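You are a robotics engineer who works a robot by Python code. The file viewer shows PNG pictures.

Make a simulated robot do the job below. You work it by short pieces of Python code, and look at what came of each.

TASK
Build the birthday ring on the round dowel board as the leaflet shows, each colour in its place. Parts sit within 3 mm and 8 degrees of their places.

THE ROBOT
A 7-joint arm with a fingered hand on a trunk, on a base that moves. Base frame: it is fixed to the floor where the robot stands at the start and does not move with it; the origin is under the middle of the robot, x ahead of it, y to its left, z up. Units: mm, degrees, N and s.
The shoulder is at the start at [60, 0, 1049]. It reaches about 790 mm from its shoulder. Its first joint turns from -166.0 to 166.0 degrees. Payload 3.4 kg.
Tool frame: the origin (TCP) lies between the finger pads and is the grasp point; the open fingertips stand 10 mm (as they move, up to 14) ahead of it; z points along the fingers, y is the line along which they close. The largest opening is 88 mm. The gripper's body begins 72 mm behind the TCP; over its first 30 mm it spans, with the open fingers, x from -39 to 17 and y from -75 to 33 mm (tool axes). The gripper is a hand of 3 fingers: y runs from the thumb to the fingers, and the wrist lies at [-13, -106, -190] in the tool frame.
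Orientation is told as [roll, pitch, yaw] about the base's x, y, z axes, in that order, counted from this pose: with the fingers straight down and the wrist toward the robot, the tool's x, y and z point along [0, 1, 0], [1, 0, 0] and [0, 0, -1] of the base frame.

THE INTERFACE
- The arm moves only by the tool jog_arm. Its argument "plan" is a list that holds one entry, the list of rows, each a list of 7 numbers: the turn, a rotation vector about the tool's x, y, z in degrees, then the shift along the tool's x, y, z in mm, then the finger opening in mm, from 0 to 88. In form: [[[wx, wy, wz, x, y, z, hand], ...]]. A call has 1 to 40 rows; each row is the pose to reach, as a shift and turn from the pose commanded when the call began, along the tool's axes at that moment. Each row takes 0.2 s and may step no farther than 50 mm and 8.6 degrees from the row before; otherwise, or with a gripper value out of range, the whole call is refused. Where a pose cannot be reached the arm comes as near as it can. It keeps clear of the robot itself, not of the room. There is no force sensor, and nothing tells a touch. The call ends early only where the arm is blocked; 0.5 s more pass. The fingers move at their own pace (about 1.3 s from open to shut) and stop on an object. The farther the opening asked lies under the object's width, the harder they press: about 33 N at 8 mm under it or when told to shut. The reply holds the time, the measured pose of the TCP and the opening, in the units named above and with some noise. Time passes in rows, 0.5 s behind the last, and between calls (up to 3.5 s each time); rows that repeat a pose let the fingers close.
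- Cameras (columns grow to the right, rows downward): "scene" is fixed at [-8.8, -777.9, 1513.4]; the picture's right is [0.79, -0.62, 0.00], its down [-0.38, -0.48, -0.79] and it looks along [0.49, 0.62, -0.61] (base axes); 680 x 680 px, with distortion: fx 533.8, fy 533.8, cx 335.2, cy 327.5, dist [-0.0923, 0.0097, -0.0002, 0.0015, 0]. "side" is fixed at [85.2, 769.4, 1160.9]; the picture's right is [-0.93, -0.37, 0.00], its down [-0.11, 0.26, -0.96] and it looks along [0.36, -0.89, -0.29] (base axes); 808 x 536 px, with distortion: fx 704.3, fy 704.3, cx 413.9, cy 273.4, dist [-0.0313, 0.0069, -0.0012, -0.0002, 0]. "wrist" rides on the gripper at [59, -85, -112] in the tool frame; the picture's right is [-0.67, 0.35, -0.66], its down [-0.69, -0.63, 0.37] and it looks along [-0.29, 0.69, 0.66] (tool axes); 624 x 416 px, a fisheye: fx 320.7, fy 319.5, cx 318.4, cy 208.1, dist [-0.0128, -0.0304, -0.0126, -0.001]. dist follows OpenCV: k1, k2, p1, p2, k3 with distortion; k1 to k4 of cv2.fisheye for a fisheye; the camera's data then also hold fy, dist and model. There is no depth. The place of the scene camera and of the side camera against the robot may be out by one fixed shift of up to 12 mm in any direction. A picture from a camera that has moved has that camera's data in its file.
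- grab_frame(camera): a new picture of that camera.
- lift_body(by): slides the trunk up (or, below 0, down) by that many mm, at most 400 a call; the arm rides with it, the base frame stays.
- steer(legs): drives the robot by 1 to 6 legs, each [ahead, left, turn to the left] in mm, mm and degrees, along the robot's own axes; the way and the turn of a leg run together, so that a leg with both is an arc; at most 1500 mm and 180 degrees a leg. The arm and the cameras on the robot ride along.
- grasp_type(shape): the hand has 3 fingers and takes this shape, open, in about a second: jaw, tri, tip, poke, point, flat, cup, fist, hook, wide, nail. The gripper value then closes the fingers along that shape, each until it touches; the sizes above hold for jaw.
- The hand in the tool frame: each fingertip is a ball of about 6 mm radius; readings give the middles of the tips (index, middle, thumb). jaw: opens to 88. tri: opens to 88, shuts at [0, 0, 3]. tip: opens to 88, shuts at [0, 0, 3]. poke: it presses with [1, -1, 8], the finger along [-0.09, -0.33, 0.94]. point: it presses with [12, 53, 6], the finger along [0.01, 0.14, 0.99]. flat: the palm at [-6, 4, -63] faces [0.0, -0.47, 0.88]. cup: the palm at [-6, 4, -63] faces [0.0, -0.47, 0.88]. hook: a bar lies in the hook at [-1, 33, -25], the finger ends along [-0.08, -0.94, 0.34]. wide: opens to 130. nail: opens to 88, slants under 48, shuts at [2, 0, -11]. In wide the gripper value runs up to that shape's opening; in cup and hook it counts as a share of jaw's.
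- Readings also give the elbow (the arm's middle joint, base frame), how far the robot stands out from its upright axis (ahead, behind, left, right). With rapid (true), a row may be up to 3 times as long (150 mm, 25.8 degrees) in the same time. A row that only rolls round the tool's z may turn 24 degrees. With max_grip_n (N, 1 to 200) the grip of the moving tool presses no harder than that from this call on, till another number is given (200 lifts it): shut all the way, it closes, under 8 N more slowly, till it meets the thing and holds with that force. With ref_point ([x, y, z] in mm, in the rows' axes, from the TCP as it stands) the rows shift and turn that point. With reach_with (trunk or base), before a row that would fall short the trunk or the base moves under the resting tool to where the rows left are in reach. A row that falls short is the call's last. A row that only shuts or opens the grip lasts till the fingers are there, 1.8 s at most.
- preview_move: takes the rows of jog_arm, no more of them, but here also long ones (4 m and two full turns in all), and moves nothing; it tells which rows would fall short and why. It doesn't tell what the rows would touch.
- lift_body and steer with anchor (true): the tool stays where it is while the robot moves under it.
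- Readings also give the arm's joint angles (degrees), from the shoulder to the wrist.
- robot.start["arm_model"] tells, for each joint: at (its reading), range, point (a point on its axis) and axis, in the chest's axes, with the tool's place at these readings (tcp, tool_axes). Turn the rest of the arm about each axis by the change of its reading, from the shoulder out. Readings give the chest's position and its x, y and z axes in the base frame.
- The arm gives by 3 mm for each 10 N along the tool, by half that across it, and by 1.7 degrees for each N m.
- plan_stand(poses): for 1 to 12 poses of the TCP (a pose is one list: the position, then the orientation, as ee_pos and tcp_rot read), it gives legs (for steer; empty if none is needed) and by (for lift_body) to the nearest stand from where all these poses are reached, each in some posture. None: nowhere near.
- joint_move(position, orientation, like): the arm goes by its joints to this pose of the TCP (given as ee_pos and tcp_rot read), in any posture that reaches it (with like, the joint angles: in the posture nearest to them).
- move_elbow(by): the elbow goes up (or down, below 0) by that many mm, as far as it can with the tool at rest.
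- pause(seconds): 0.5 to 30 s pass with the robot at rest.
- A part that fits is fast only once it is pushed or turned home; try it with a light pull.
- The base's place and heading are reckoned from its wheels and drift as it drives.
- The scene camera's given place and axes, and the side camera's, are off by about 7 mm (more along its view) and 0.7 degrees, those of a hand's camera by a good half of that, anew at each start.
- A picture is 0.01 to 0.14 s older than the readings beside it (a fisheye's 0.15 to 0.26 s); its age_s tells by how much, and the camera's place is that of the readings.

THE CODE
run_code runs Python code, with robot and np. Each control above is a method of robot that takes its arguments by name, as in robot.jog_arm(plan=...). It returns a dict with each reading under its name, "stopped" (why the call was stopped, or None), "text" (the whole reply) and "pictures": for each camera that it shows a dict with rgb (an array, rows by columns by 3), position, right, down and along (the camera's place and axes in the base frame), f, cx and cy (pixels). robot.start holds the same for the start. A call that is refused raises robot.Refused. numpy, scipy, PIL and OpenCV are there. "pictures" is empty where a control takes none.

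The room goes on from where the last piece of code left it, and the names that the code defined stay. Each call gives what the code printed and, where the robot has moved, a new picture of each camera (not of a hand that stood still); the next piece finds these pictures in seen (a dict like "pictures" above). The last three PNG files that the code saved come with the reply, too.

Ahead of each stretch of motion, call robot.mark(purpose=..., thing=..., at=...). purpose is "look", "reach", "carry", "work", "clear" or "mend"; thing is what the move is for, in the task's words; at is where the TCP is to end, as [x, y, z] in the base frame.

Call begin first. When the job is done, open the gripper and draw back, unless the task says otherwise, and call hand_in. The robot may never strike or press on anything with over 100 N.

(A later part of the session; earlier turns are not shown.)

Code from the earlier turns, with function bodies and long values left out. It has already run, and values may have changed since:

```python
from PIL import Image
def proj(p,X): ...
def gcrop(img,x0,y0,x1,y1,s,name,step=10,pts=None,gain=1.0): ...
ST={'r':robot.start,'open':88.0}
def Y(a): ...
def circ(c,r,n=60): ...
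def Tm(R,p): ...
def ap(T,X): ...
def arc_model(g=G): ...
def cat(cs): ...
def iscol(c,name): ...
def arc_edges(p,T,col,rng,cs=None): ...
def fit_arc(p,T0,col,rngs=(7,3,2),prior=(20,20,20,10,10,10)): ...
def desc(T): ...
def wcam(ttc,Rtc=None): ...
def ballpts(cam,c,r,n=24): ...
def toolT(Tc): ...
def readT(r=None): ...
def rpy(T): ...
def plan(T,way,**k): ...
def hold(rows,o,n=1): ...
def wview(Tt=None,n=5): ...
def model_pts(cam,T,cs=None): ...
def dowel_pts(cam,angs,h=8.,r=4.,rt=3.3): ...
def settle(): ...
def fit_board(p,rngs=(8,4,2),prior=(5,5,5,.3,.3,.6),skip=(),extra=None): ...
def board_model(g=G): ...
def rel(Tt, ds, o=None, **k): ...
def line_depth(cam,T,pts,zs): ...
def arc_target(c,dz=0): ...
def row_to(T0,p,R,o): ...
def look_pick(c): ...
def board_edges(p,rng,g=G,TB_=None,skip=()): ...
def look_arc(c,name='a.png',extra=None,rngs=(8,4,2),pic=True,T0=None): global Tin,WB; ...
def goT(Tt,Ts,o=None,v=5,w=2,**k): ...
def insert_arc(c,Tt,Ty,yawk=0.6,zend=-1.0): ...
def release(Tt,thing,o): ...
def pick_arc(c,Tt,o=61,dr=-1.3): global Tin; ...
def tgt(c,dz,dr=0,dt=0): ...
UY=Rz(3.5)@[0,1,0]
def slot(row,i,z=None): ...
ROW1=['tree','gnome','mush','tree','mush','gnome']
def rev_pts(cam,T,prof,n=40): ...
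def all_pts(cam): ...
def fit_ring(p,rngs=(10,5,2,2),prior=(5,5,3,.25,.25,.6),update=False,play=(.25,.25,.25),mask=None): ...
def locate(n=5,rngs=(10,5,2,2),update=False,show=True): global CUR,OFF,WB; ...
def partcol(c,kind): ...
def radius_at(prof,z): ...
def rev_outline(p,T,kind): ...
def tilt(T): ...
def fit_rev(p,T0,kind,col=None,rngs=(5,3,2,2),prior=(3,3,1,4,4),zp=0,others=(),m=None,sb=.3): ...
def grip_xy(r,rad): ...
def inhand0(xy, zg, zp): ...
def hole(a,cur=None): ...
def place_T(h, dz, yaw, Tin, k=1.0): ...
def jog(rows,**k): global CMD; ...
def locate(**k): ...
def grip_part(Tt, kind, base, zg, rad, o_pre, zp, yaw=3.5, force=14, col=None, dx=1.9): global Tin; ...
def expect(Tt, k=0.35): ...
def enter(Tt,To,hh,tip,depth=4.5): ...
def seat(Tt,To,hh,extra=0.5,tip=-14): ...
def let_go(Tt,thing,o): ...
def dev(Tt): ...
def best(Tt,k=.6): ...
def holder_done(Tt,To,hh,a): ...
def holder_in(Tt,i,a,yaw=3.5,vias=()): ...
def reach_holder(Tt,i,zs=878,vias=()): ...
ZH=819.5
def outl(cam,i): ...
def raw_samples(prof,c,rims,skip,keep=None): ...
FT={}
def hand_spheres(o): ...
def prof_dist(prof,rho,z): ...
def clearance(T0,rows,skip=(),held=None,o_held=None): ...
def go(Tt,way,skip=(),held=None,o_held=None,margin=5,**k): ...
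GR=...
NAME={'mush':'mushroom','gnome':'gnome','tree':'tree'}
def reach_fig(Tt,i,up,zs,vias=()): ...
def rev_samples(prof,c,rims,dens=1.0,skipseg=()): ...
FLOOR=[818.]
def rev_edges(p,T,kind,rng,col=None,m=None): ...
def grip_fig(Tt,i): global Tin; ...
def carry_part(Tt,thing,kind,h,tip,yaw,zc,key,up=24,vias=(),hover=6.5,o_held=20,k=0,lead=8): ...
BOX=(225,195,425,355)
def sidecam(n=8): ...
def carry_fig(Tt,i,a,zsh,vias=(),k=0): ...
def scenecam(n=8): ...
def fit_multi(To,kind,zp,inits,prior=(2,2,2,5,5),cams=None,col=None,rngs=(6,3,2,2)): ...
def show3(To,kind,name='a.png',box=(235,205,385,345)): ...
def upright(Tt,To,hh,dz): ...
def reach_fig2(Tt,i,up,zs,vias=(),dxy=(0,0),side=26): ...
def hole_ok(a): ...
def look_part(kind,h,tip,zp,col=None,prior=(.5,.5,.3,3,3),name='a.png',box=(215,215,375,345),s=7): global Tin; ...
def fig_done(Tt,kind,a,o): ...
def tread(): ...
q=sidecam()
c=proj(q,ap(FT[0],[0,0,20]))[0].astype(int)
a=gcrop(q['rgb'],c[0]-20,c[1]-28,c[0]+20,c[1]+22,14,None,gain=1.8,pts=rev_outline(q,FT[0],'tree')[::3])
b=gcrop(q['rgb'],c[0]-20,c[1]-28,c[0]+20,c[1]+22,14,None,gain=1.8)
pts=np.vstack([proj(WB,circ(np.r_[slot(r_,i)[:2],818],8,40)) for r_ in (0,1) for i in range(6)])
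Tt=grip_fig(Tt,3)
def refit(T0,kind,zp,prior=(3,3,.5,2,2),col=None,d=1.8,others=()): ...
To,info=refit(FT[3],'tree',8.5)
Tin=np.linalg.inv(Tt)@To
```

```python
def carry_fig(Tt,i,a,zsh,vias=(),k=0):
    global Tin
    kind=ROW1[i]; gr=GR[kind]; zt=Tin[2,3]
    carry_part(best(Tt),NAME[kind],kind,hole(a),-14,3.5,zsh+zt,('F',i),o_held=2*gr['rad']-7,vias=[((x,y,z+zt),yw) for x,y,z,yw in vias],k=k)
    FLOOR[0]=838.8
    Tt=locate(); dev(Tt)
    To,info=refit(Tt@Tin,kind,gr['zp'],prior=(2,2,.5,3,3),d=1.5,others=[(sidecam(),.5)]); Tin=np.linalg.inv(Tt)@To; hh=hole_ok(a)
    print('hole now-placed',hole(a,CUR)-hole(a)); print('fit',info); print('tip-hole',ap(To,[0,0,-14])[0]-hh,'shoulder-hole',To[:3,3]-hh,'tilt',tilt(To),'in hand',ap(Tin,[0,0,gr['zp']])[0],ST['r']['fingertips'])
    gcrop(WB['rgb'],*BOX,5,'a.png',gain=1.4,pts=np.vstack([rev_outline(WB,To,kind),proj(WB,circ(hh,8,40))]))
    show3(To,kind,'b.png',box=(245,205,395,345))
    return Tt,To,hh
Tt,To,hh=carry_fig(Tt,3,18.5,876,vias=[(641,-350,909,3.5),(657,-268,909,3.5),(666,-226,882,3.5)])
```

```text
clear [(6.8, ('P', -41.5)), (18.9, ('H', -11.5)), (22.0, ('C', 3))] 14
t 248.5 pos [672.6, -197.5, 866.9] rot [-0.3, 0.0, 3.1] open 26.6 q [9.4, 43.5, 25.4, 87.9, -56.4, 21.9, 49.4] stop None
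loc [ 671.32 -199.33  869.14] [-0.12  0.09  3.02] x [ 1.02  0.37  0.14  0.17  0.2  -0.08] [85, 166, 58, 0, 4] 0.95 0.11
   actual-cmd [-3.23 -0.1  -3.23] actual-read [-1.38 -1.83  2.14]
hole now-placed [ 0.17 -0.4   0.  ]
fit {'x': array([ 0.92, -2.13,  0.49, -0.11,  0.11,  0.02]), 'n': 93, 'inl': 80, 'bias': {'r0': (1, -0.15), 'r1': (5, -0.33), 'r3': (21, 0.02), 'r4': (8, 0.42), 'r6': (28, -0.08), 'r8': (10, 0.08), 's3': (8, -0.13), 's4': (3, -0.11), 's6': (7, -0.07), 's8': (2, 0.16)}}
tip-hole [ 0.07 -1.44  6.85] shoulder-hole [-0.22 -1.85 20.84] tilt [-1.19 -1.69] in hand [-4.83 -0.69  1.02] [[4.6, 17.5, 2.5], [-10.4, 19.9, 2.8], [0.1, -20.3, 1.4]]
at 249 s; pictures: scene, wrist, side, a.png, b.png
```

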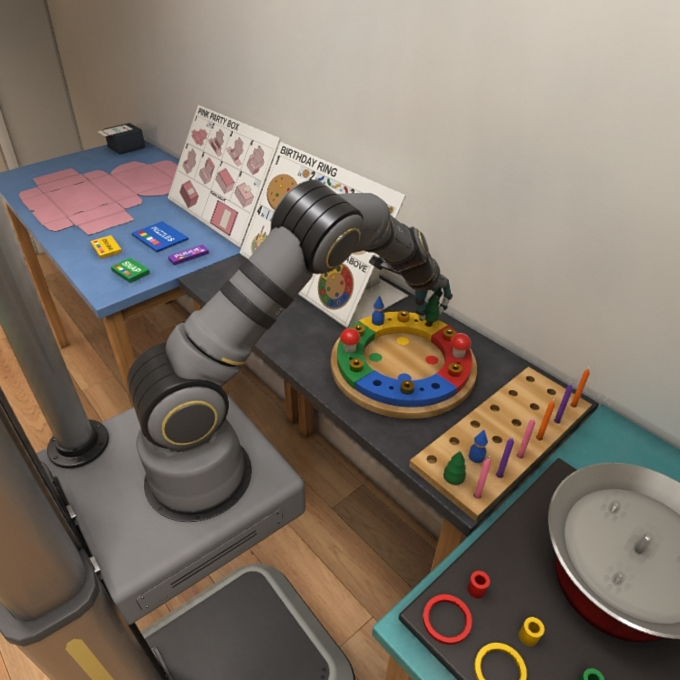

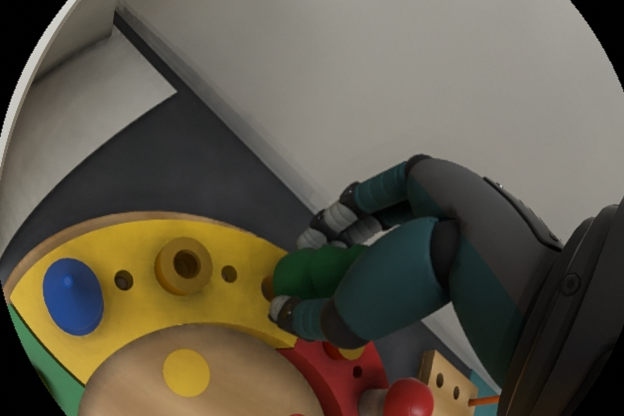

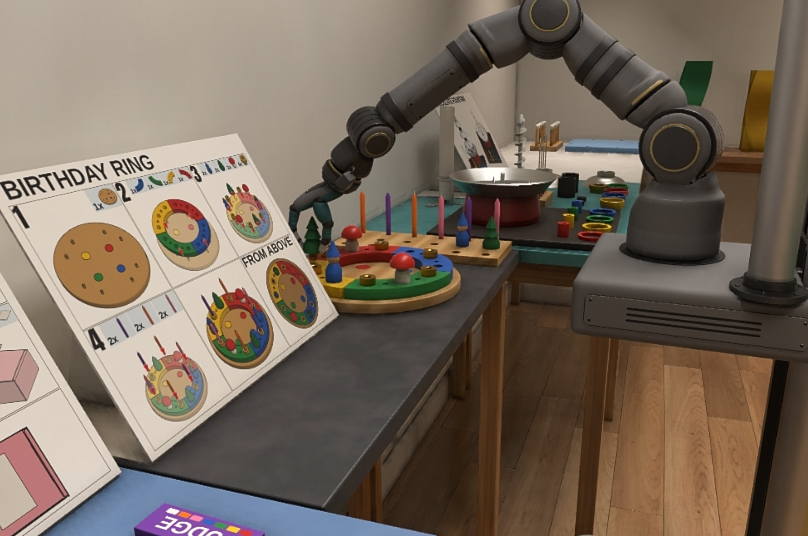

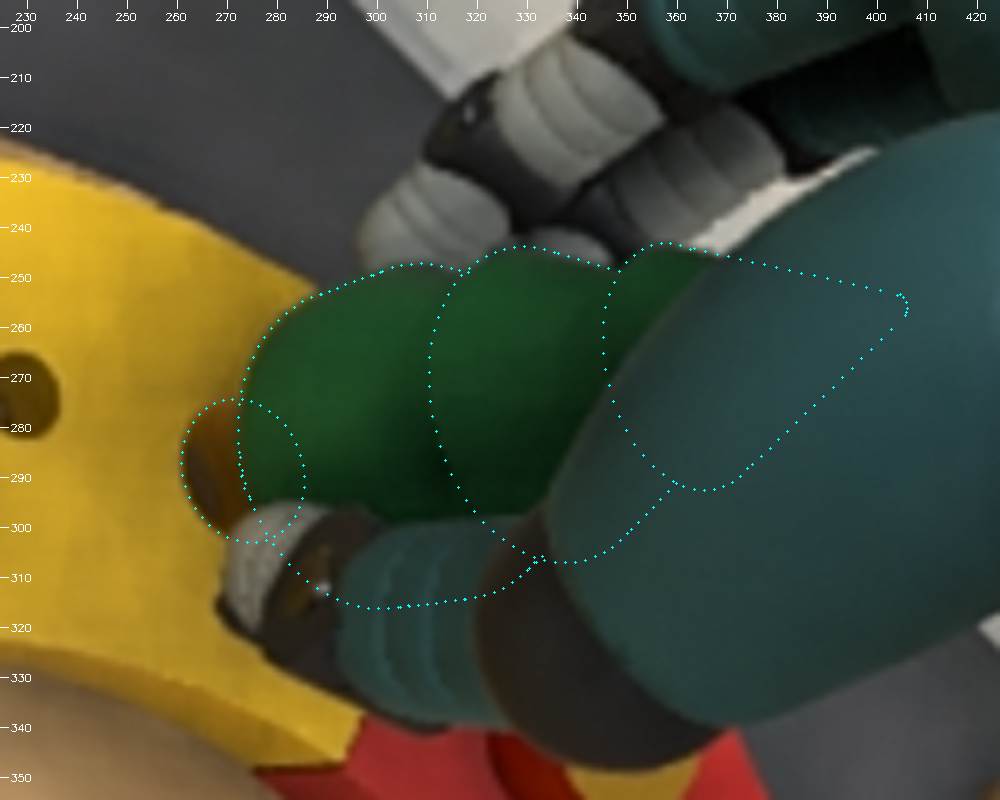

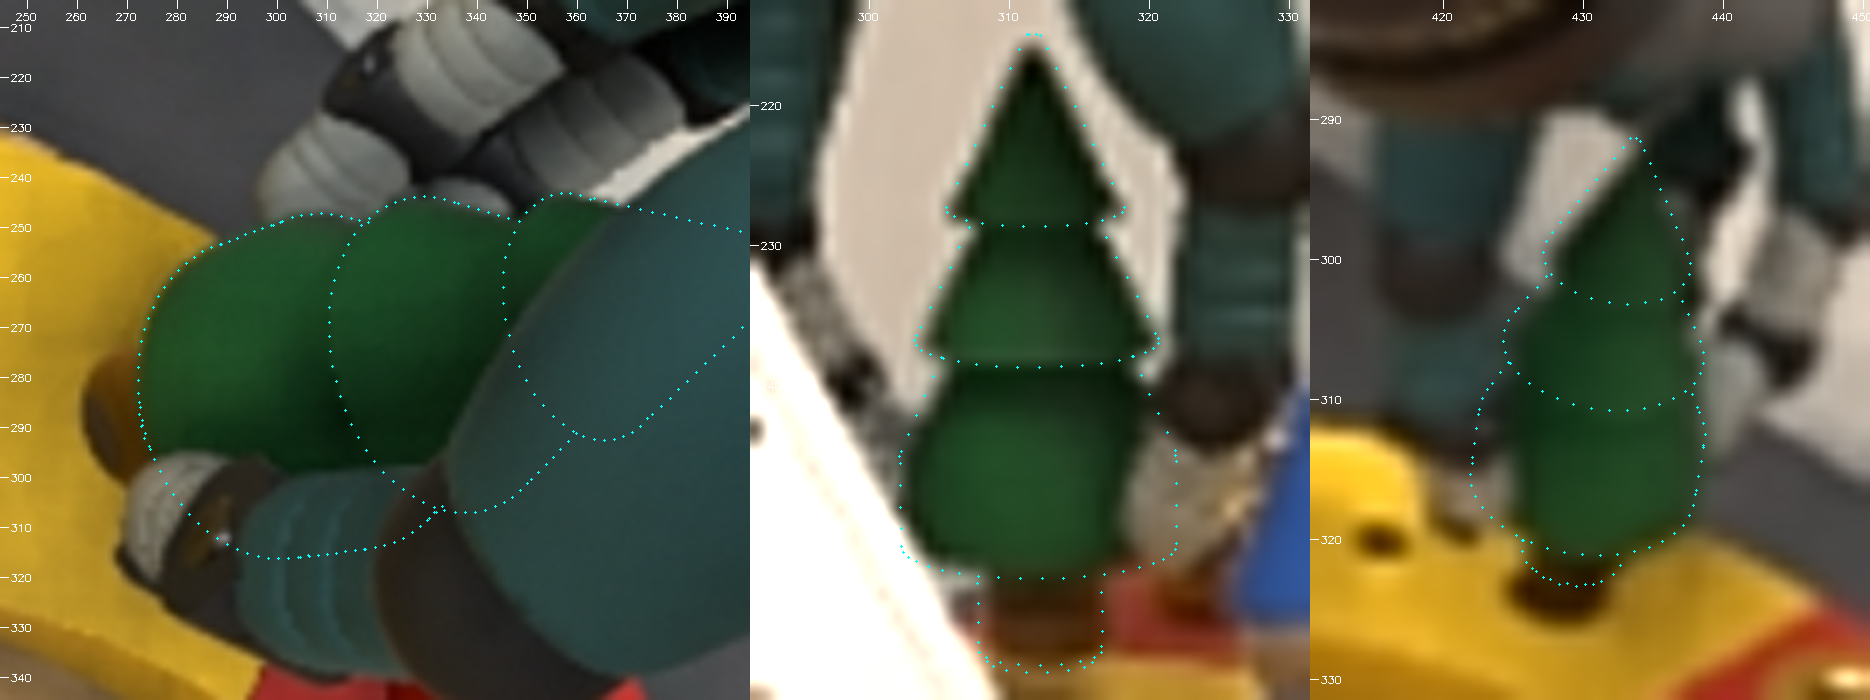

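```python
enter(Tt,To,hh,-14,depth=5)
Tt,To,hh=look_part('tree',18.5,-14,8.5,prior=(1,1,1,3,3),box=BOX,s=5,name=None); dev(Tt)
print(ST['r']['fingertips'])
show3(To,'tree','b.png',box=(245,205,395,345))
```

```text
t 250.4 pos [672.7, -194.4, 855.2] rot [-0.3, 0.0, 3.1] open 26.7 q [9.2, 45.2, 25.5, 87.8, -60.4, 21.3, 53.0] stop None
loc [ 671.34 -197.25  857.19] [-0.17  0.15  3.02] x [ 1.04 -0.65 -0.11  0.12  0.16 -0.08] [83, 147, 64, 0, 3] 0.91 0.12
   actual-cmd [-2.71  0.72 -3.44] actual-read [-1.36 -2.85  1.89]
hole now-placed [ 0.15 -0.5   0.  ]
fit {'x': array([ 0.21, -0.07,  0.03, -0.93, -0.72,  0.07]), 'n': 87, 'inl': 71, 'bias': {'r3': (22, -0.11), 'r4': (4, 0.37), 'r6': (31, 0.16), 'r8': (12, 0.0), 's3': (8, 0.16), 's4': (1, 0.3), 's6': (7, -0.38), 's8': (2, 0.0)}}
tip-hole [ 0.58  0.28 -5.07] shoulder-hole [0.13 0.11 8.92] tilt [-1.84 -0.7 ] in hand [-4.91 -0.49  0.99]
[[4.6, 17.5, 2.5], [-8.2, 19.5, 3.2], [0.1, -20.3, 1.4]]
at 251 s; pictures: scene, wrist, side, b.png
```

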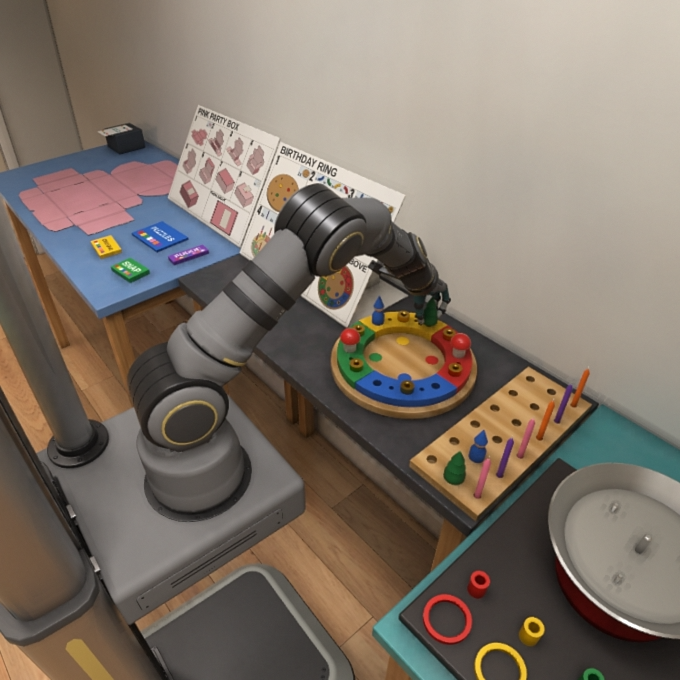

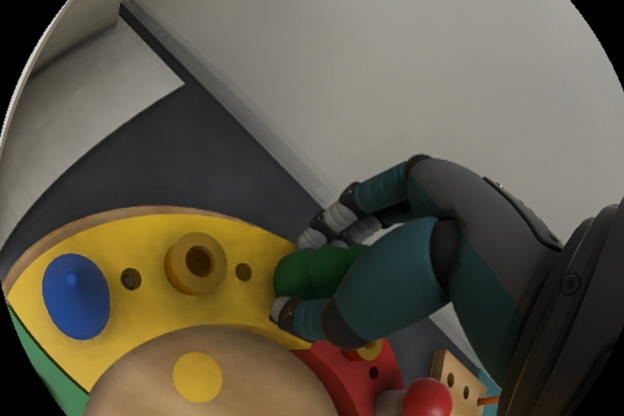

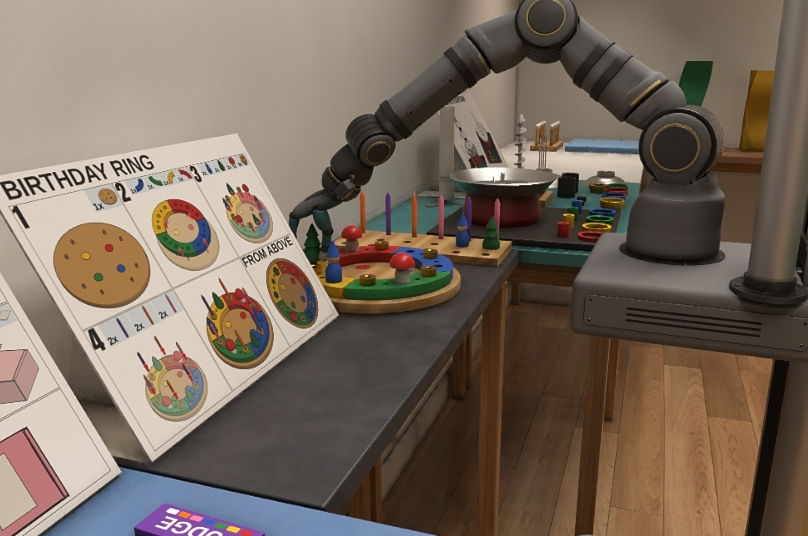

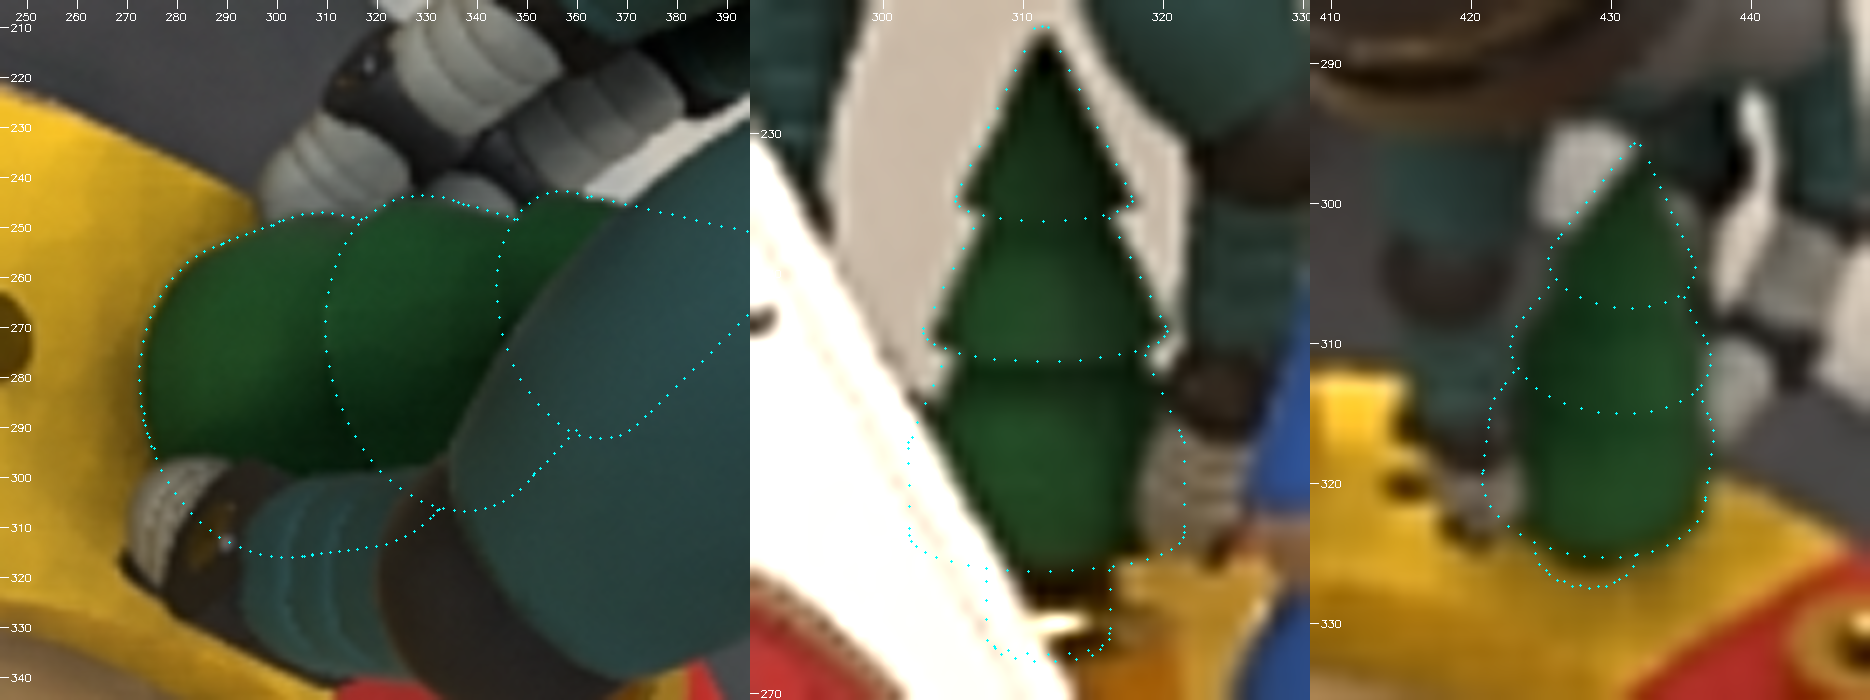

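```python
seat(Tt,To,hh,extra=-.2); settle()
Tt,To,hh=look_part('tree',18.5,-14,8.5,prior=(1,1,1.5,3,3),name=None)
e=To[:3,3]-hh
assert abs(e[2])<2.5 and np.hypot(*e[:2])<1.5, e
Tt=fig_done(Tt,'tree',18.5,48)
```

```text
t 252.0 pos [672.5, -194.5, 848.6] rot [-0.3, 0.0, 3.1] open 26.7 q [8.4, 46.0, 24.3, 87.6, -61.2, 20.4, 54.1] stop None
loc [ 671.56 -197.61  849.49] [-0.11  0.09  2.98] x [ 1.36 -0.81 -1.11  0.19  0.1  -0.12] [81, 137, 58, 0, 2] 0.93 0.12
   actual-cmd [-2.2   0.51 -2.46] actual-read [-1.04 -3.01  0.89]
hole now-placed [-0.09 -0.75  0.  ]
fit {'x': array([ 0.16, -0.09, -0.35,  0.4 ,  0.23,  0.08]), 'n': 78, 'inl': 63, 'bias': {'r3': (16, -0.17), 'r4': (2, 0.42), 'r6': (27, -0.07), 'r8': (15, 0.16), 's3': (8, 0.26), 's4': (1, 0.41), 's6': (7, -0.29), 's8': (2, 0.43)}}
tip-hole [  1.12   0.27 -13.12] shoulder-hole [ 0.71 -0.01  0.87] tilt [-1.67 -1.16] in hand [-5.01 -0.33  1.34]
t 254.0 pos [672.1, -194.9, 848.1] rot [-0.3, 0.0, 3.1] open 49.2 q [8.3, 45.9, 24.1, 87.8, -61.4, 20.2, 54.4] stop None
loc [ 671.15 -198.16  848.99] [-0.02 -0.02  3.02] x [ 1.45 -1.06 -1.11  0.28 -0.01 -0.08] [79, 135, 53, 0, 2] 0.95 0.11
   actual-cmd [-2.62 -0.05 -2.96] actual-read [-0.95 -3.26  0.89]
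seated [-0.3   0.19 -0.64] [-0.22 -0.73] 93 74
at 254 s; pictures: scene, wrist, side, c.png
```

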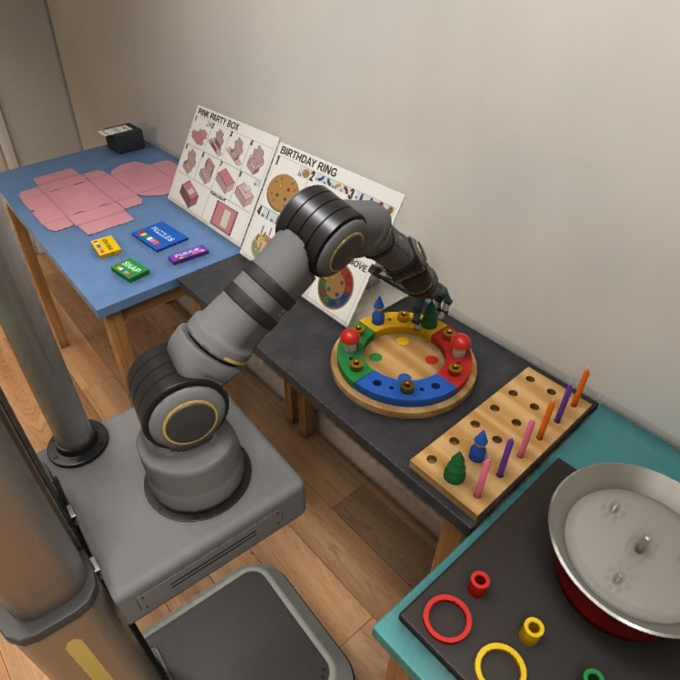

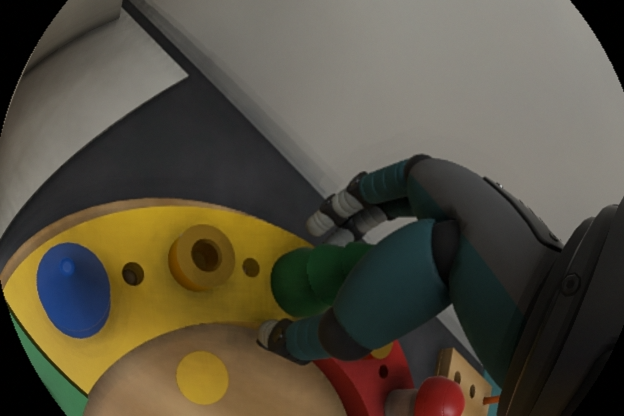

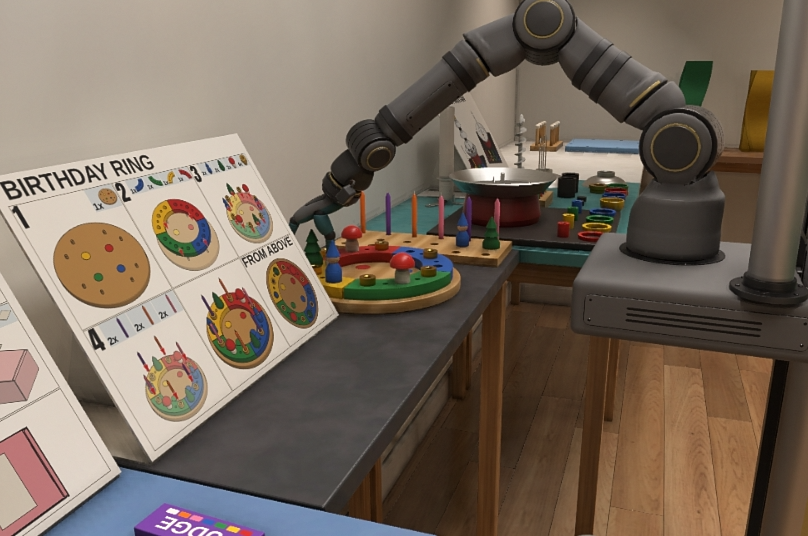

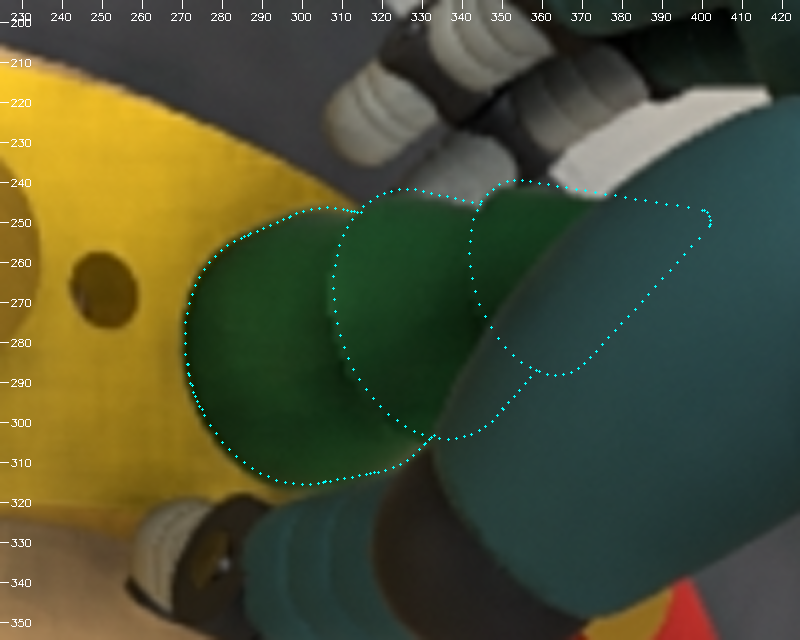

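```python
Tt=reach_fig2(Tt,1,36,908,side=16)
```

```text
clear [(6.6, ('P', 18.5)), (7.3, ('F', 1)), (10.8, ('P', -41.5))] 15
t 258.0 pos [503.8, -477.7, 852.9] rot [0.1, 0.0, 3.6] open 37.0 q [88.4, 41.7, 59.2, 119.5, -44.6, 11.5, -6.5] stop None
loc [ 501.87 -480.74  854.02] [ 0.15 -0.04  3.78] x [ 0.47 -0.84 -0.88  0.05 -0.04  0.18] [102, 0, 86, 138, 0] 0.93 0.12
   actual-cmd [-1.83 -0.4  -3.88] actual-read [-1.93 -3.04  1.12]
{'x': array([ 0.61, -0.61, -0.  ,  0.34, -0.88, -0.02]), 'n': 147, 'inl': 125, 'bias': {'r10': (7, -0.73), 'r3': (27, -0.03), 'r4': (19, 0.25), 'r9': (34, -0.07), 's3': (18, 0.28), 's4': (4, 0.07), 's9': (38, -0.17)}}
at 258 s; pictures: scene, wrist, side, a.png
```

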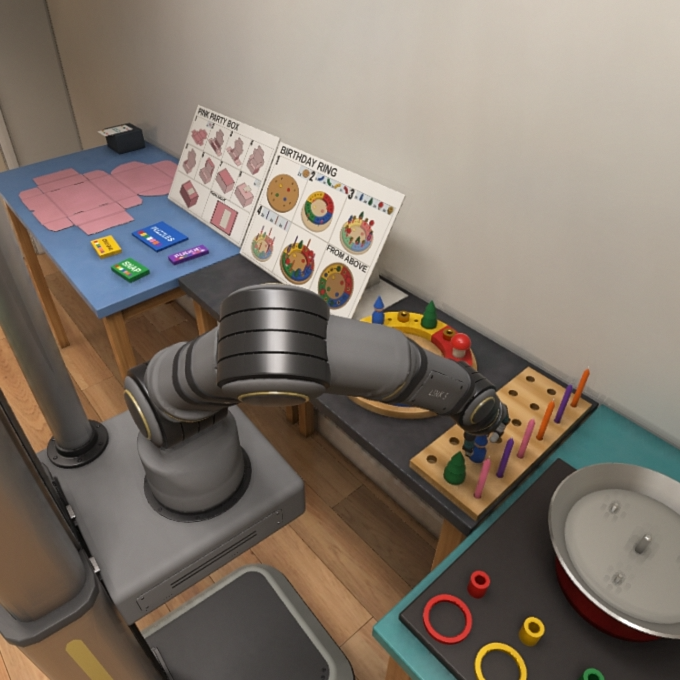

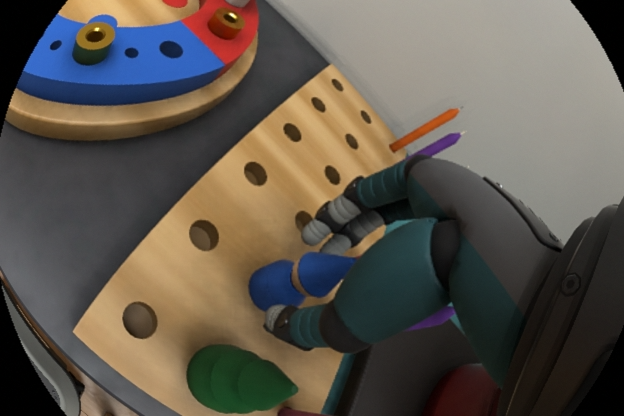

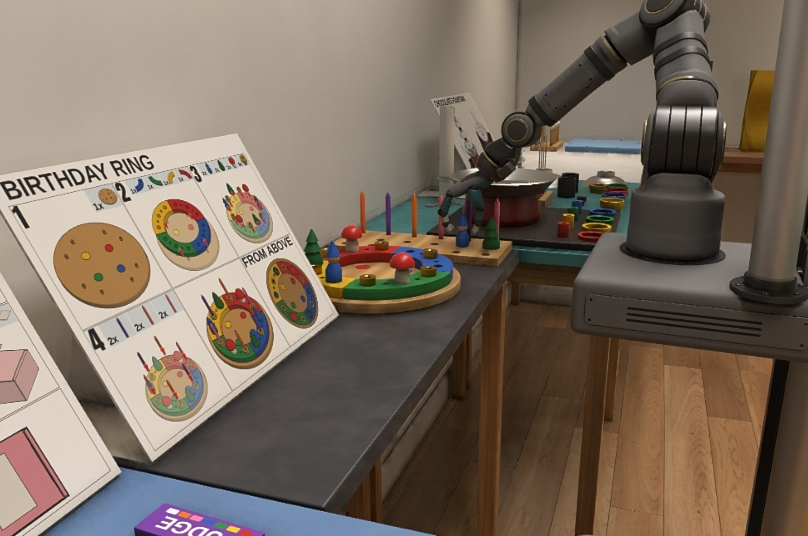

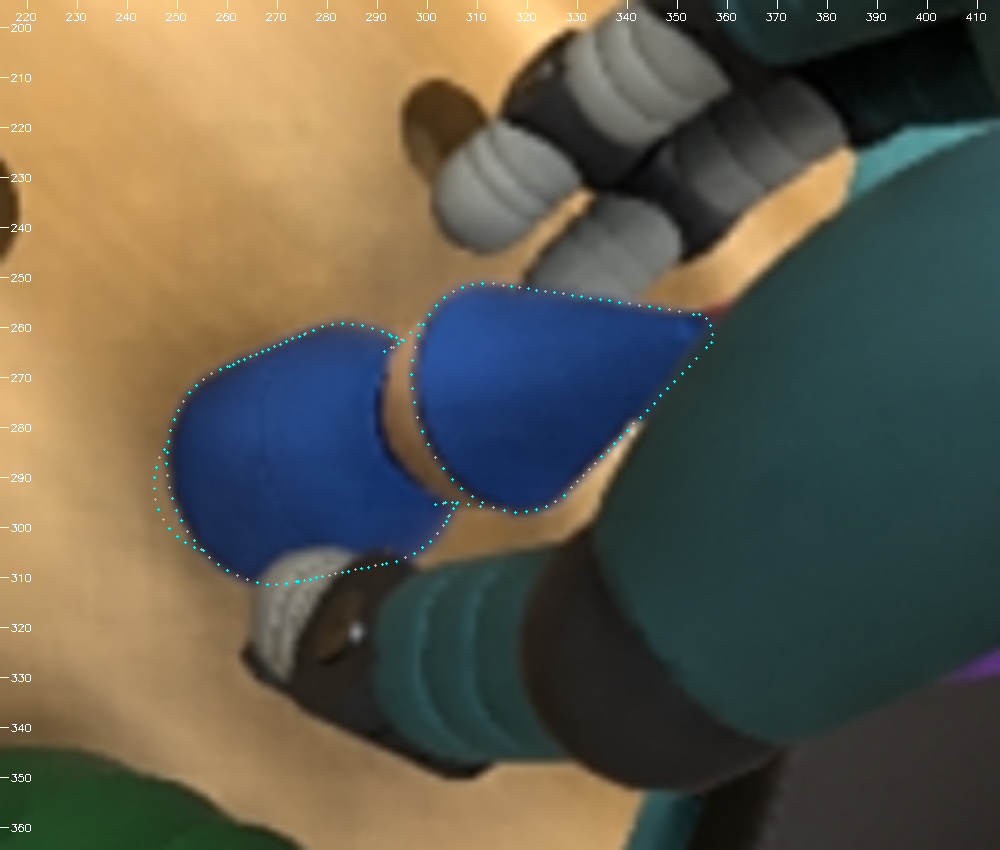

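```python
CV=[WB]
def grip_fig(Tt,i,zg=None):
    global Tin
    kind=ROW1[i]; gr=GR[kind]; FLOOR[0]=818
    b=ap(FT[i],[0,0,gr['zp']])[0]; Rg=Y(3.5); g=np.r_[b[:2]+1.8*UY[:2],ZH+(zg or gr['zg'])]; T0=best(Tt,.5)
    rows=plan(T0,[(g+[0,0,12],Rg,gr['o']-2,11),(g,Rg,gr['o']-3,7)]); c=clearance(T0,rows,skip=[('F',i)]); print('   clear',c); assert c[0][0]>3
    r=jog(hold(rows,0),max_grip_n=12); Tt=locate(); dev(Tt)
    To,info=refit(FT[i],kind,gr['zp']); Tin=np.linalg.inv(Tt)@To
    print('grip',r['fingertips'],info,'in hand',ap(Tin,[0,0,gr['zp']])[0],'vs base',To[:3,3]-FT[i][:3,3],'tilt',tilt(To))
    show3(To,kind,'a.png',box=(255,205,405,345))
    return Tt
Tt=grip_fig(Tt,1); CV.append(WB)
```

```text
clear [(9.0, ('F', 0)), (21.8, ('C', 1)), (27.3, ('C', 0))]
t 261.0 pos [504.7, -478.2, 833.1] rot [-0.2, 0.3, 3.1] open 19.5 q [83.0, 41.6, 52.7, 119.4, -45.8, 7.5, -4.5] stop None
loc [ 503.12 -481.2   833.89] [-0.14  0.25  3.47] x [ 0.82 -0.8  -1.21  0.07 -0.04  0.37] [63, 0, 55, 95, 0] 0.92 0.1
   actual-cmd [-0.11 -0.52 -3.35] actual-read [-1.58 -3.    0.79]
grip [[6.1, 14.8, 3.0], [-8.8, 16.7, 3.2], [0.4, -16.3, 2.3]] {'x': array([ 3.25,  1.36,  0.03, -0.37,  0.77,  0.04]), 'n': 80, 'inl': 79, 'bias': {'r3': (19, -0.03), 'r4': (8, -0.02), 'r9': (20, 0.06), 's3': (14, 0.08), 's4': (8, -0.16), 's9': (11, -0.16)}} in hand [-1.55 -0.23  3.38] vs base [ 1.3  -0.51  0.03] tilt [-0.06  0.64]
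at 261 s; pictures: scene, wrist, side, a.png
```

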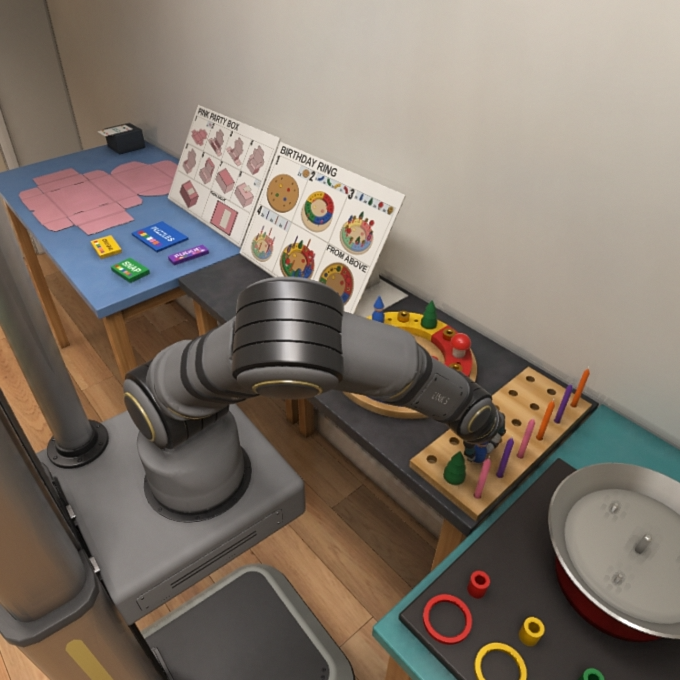

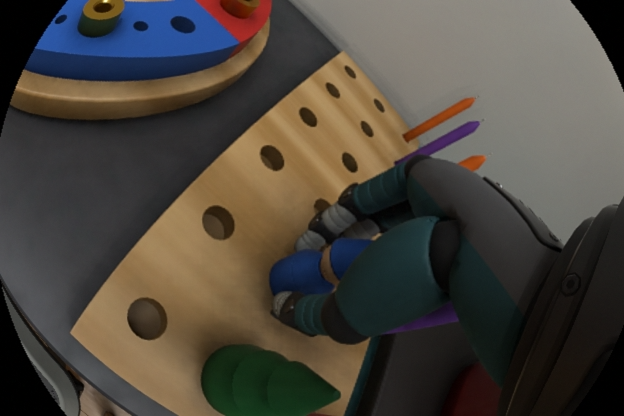

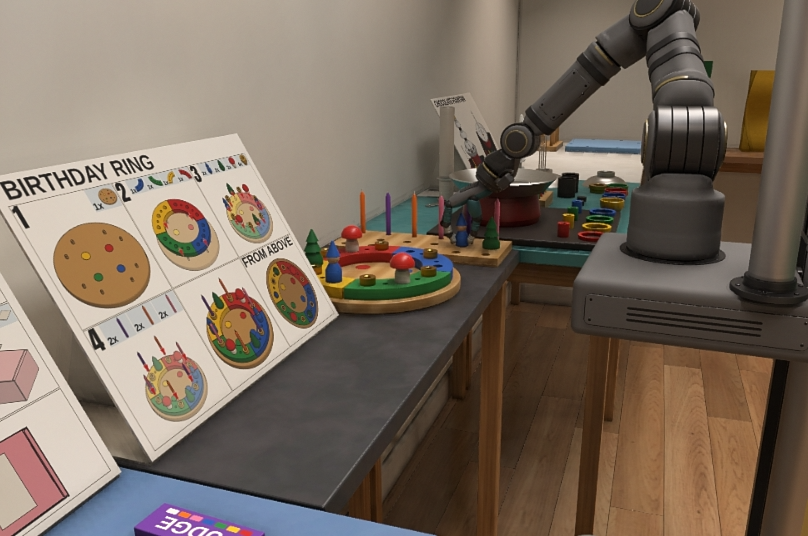

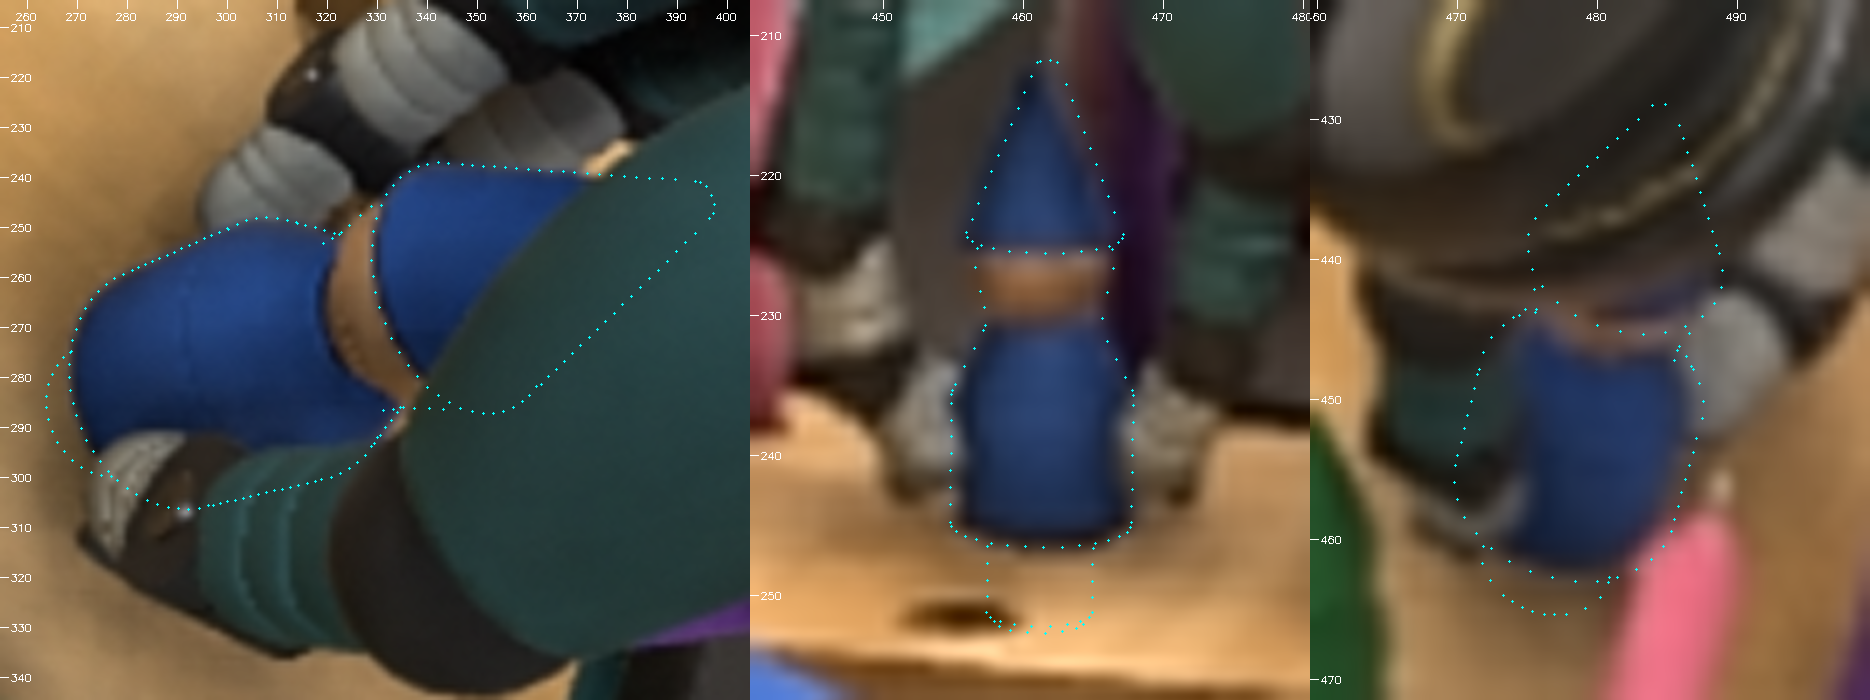

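```python
Tt,To,hh=carry_fig(Tt,1,-101.5,868)
```

```text
clear [(15.0, ('F', 0)), (22.4, ('C', 1)), (26.3, ('H', -71.5))] 10
t 263.4 pos [552.9, -333.4, 873.0] rot [0.0, -0.1, 3.1] open 19.0 q [40.3, 22.2, 32.2, 122.5, -38.2, 3.1, 21.4] stop None
loc [ 550.21 -335.93  874.49] [0.11 0.01 3.12] x [-0.09 -0.23 -0.31  0.11  0.11  0.02] [211, 130, 117, 188, 64] 0.96 0.15
   actual-cmd [-2.31  0.71 -2.31] actual-read [-2.49 -2.43  1.69]
hole now-placed [0.13 0.08 0.  ]
fit {'x': array([ 1.17, -1.98, -0.51, -1.61,  0.56, -0.13]), 'n': 87, 'inl': 72, 'bias': {'r1': (1, -0.57), 'r3': (18, 0.21), 'r4': (9, -0.13), 'r9': (21, 0.1), 's3': (14, 0.01), 's4': (10, 0.06), 's9': (14, -0.04)}}
tip-hole [ 0.09 -0.7   6.82] shoulder-hole [ 0.15 -0.21 20.81] tilt [0.28 1.98] in hand [-2.1   0.91  3.89] [[5.0, 15.5, 3.2], [-8.8, 16.7, 3.2], [0.4, -15.4, 1.7]]
at 264 s; pictures: scene, wrist, side, a.png, b.png
```

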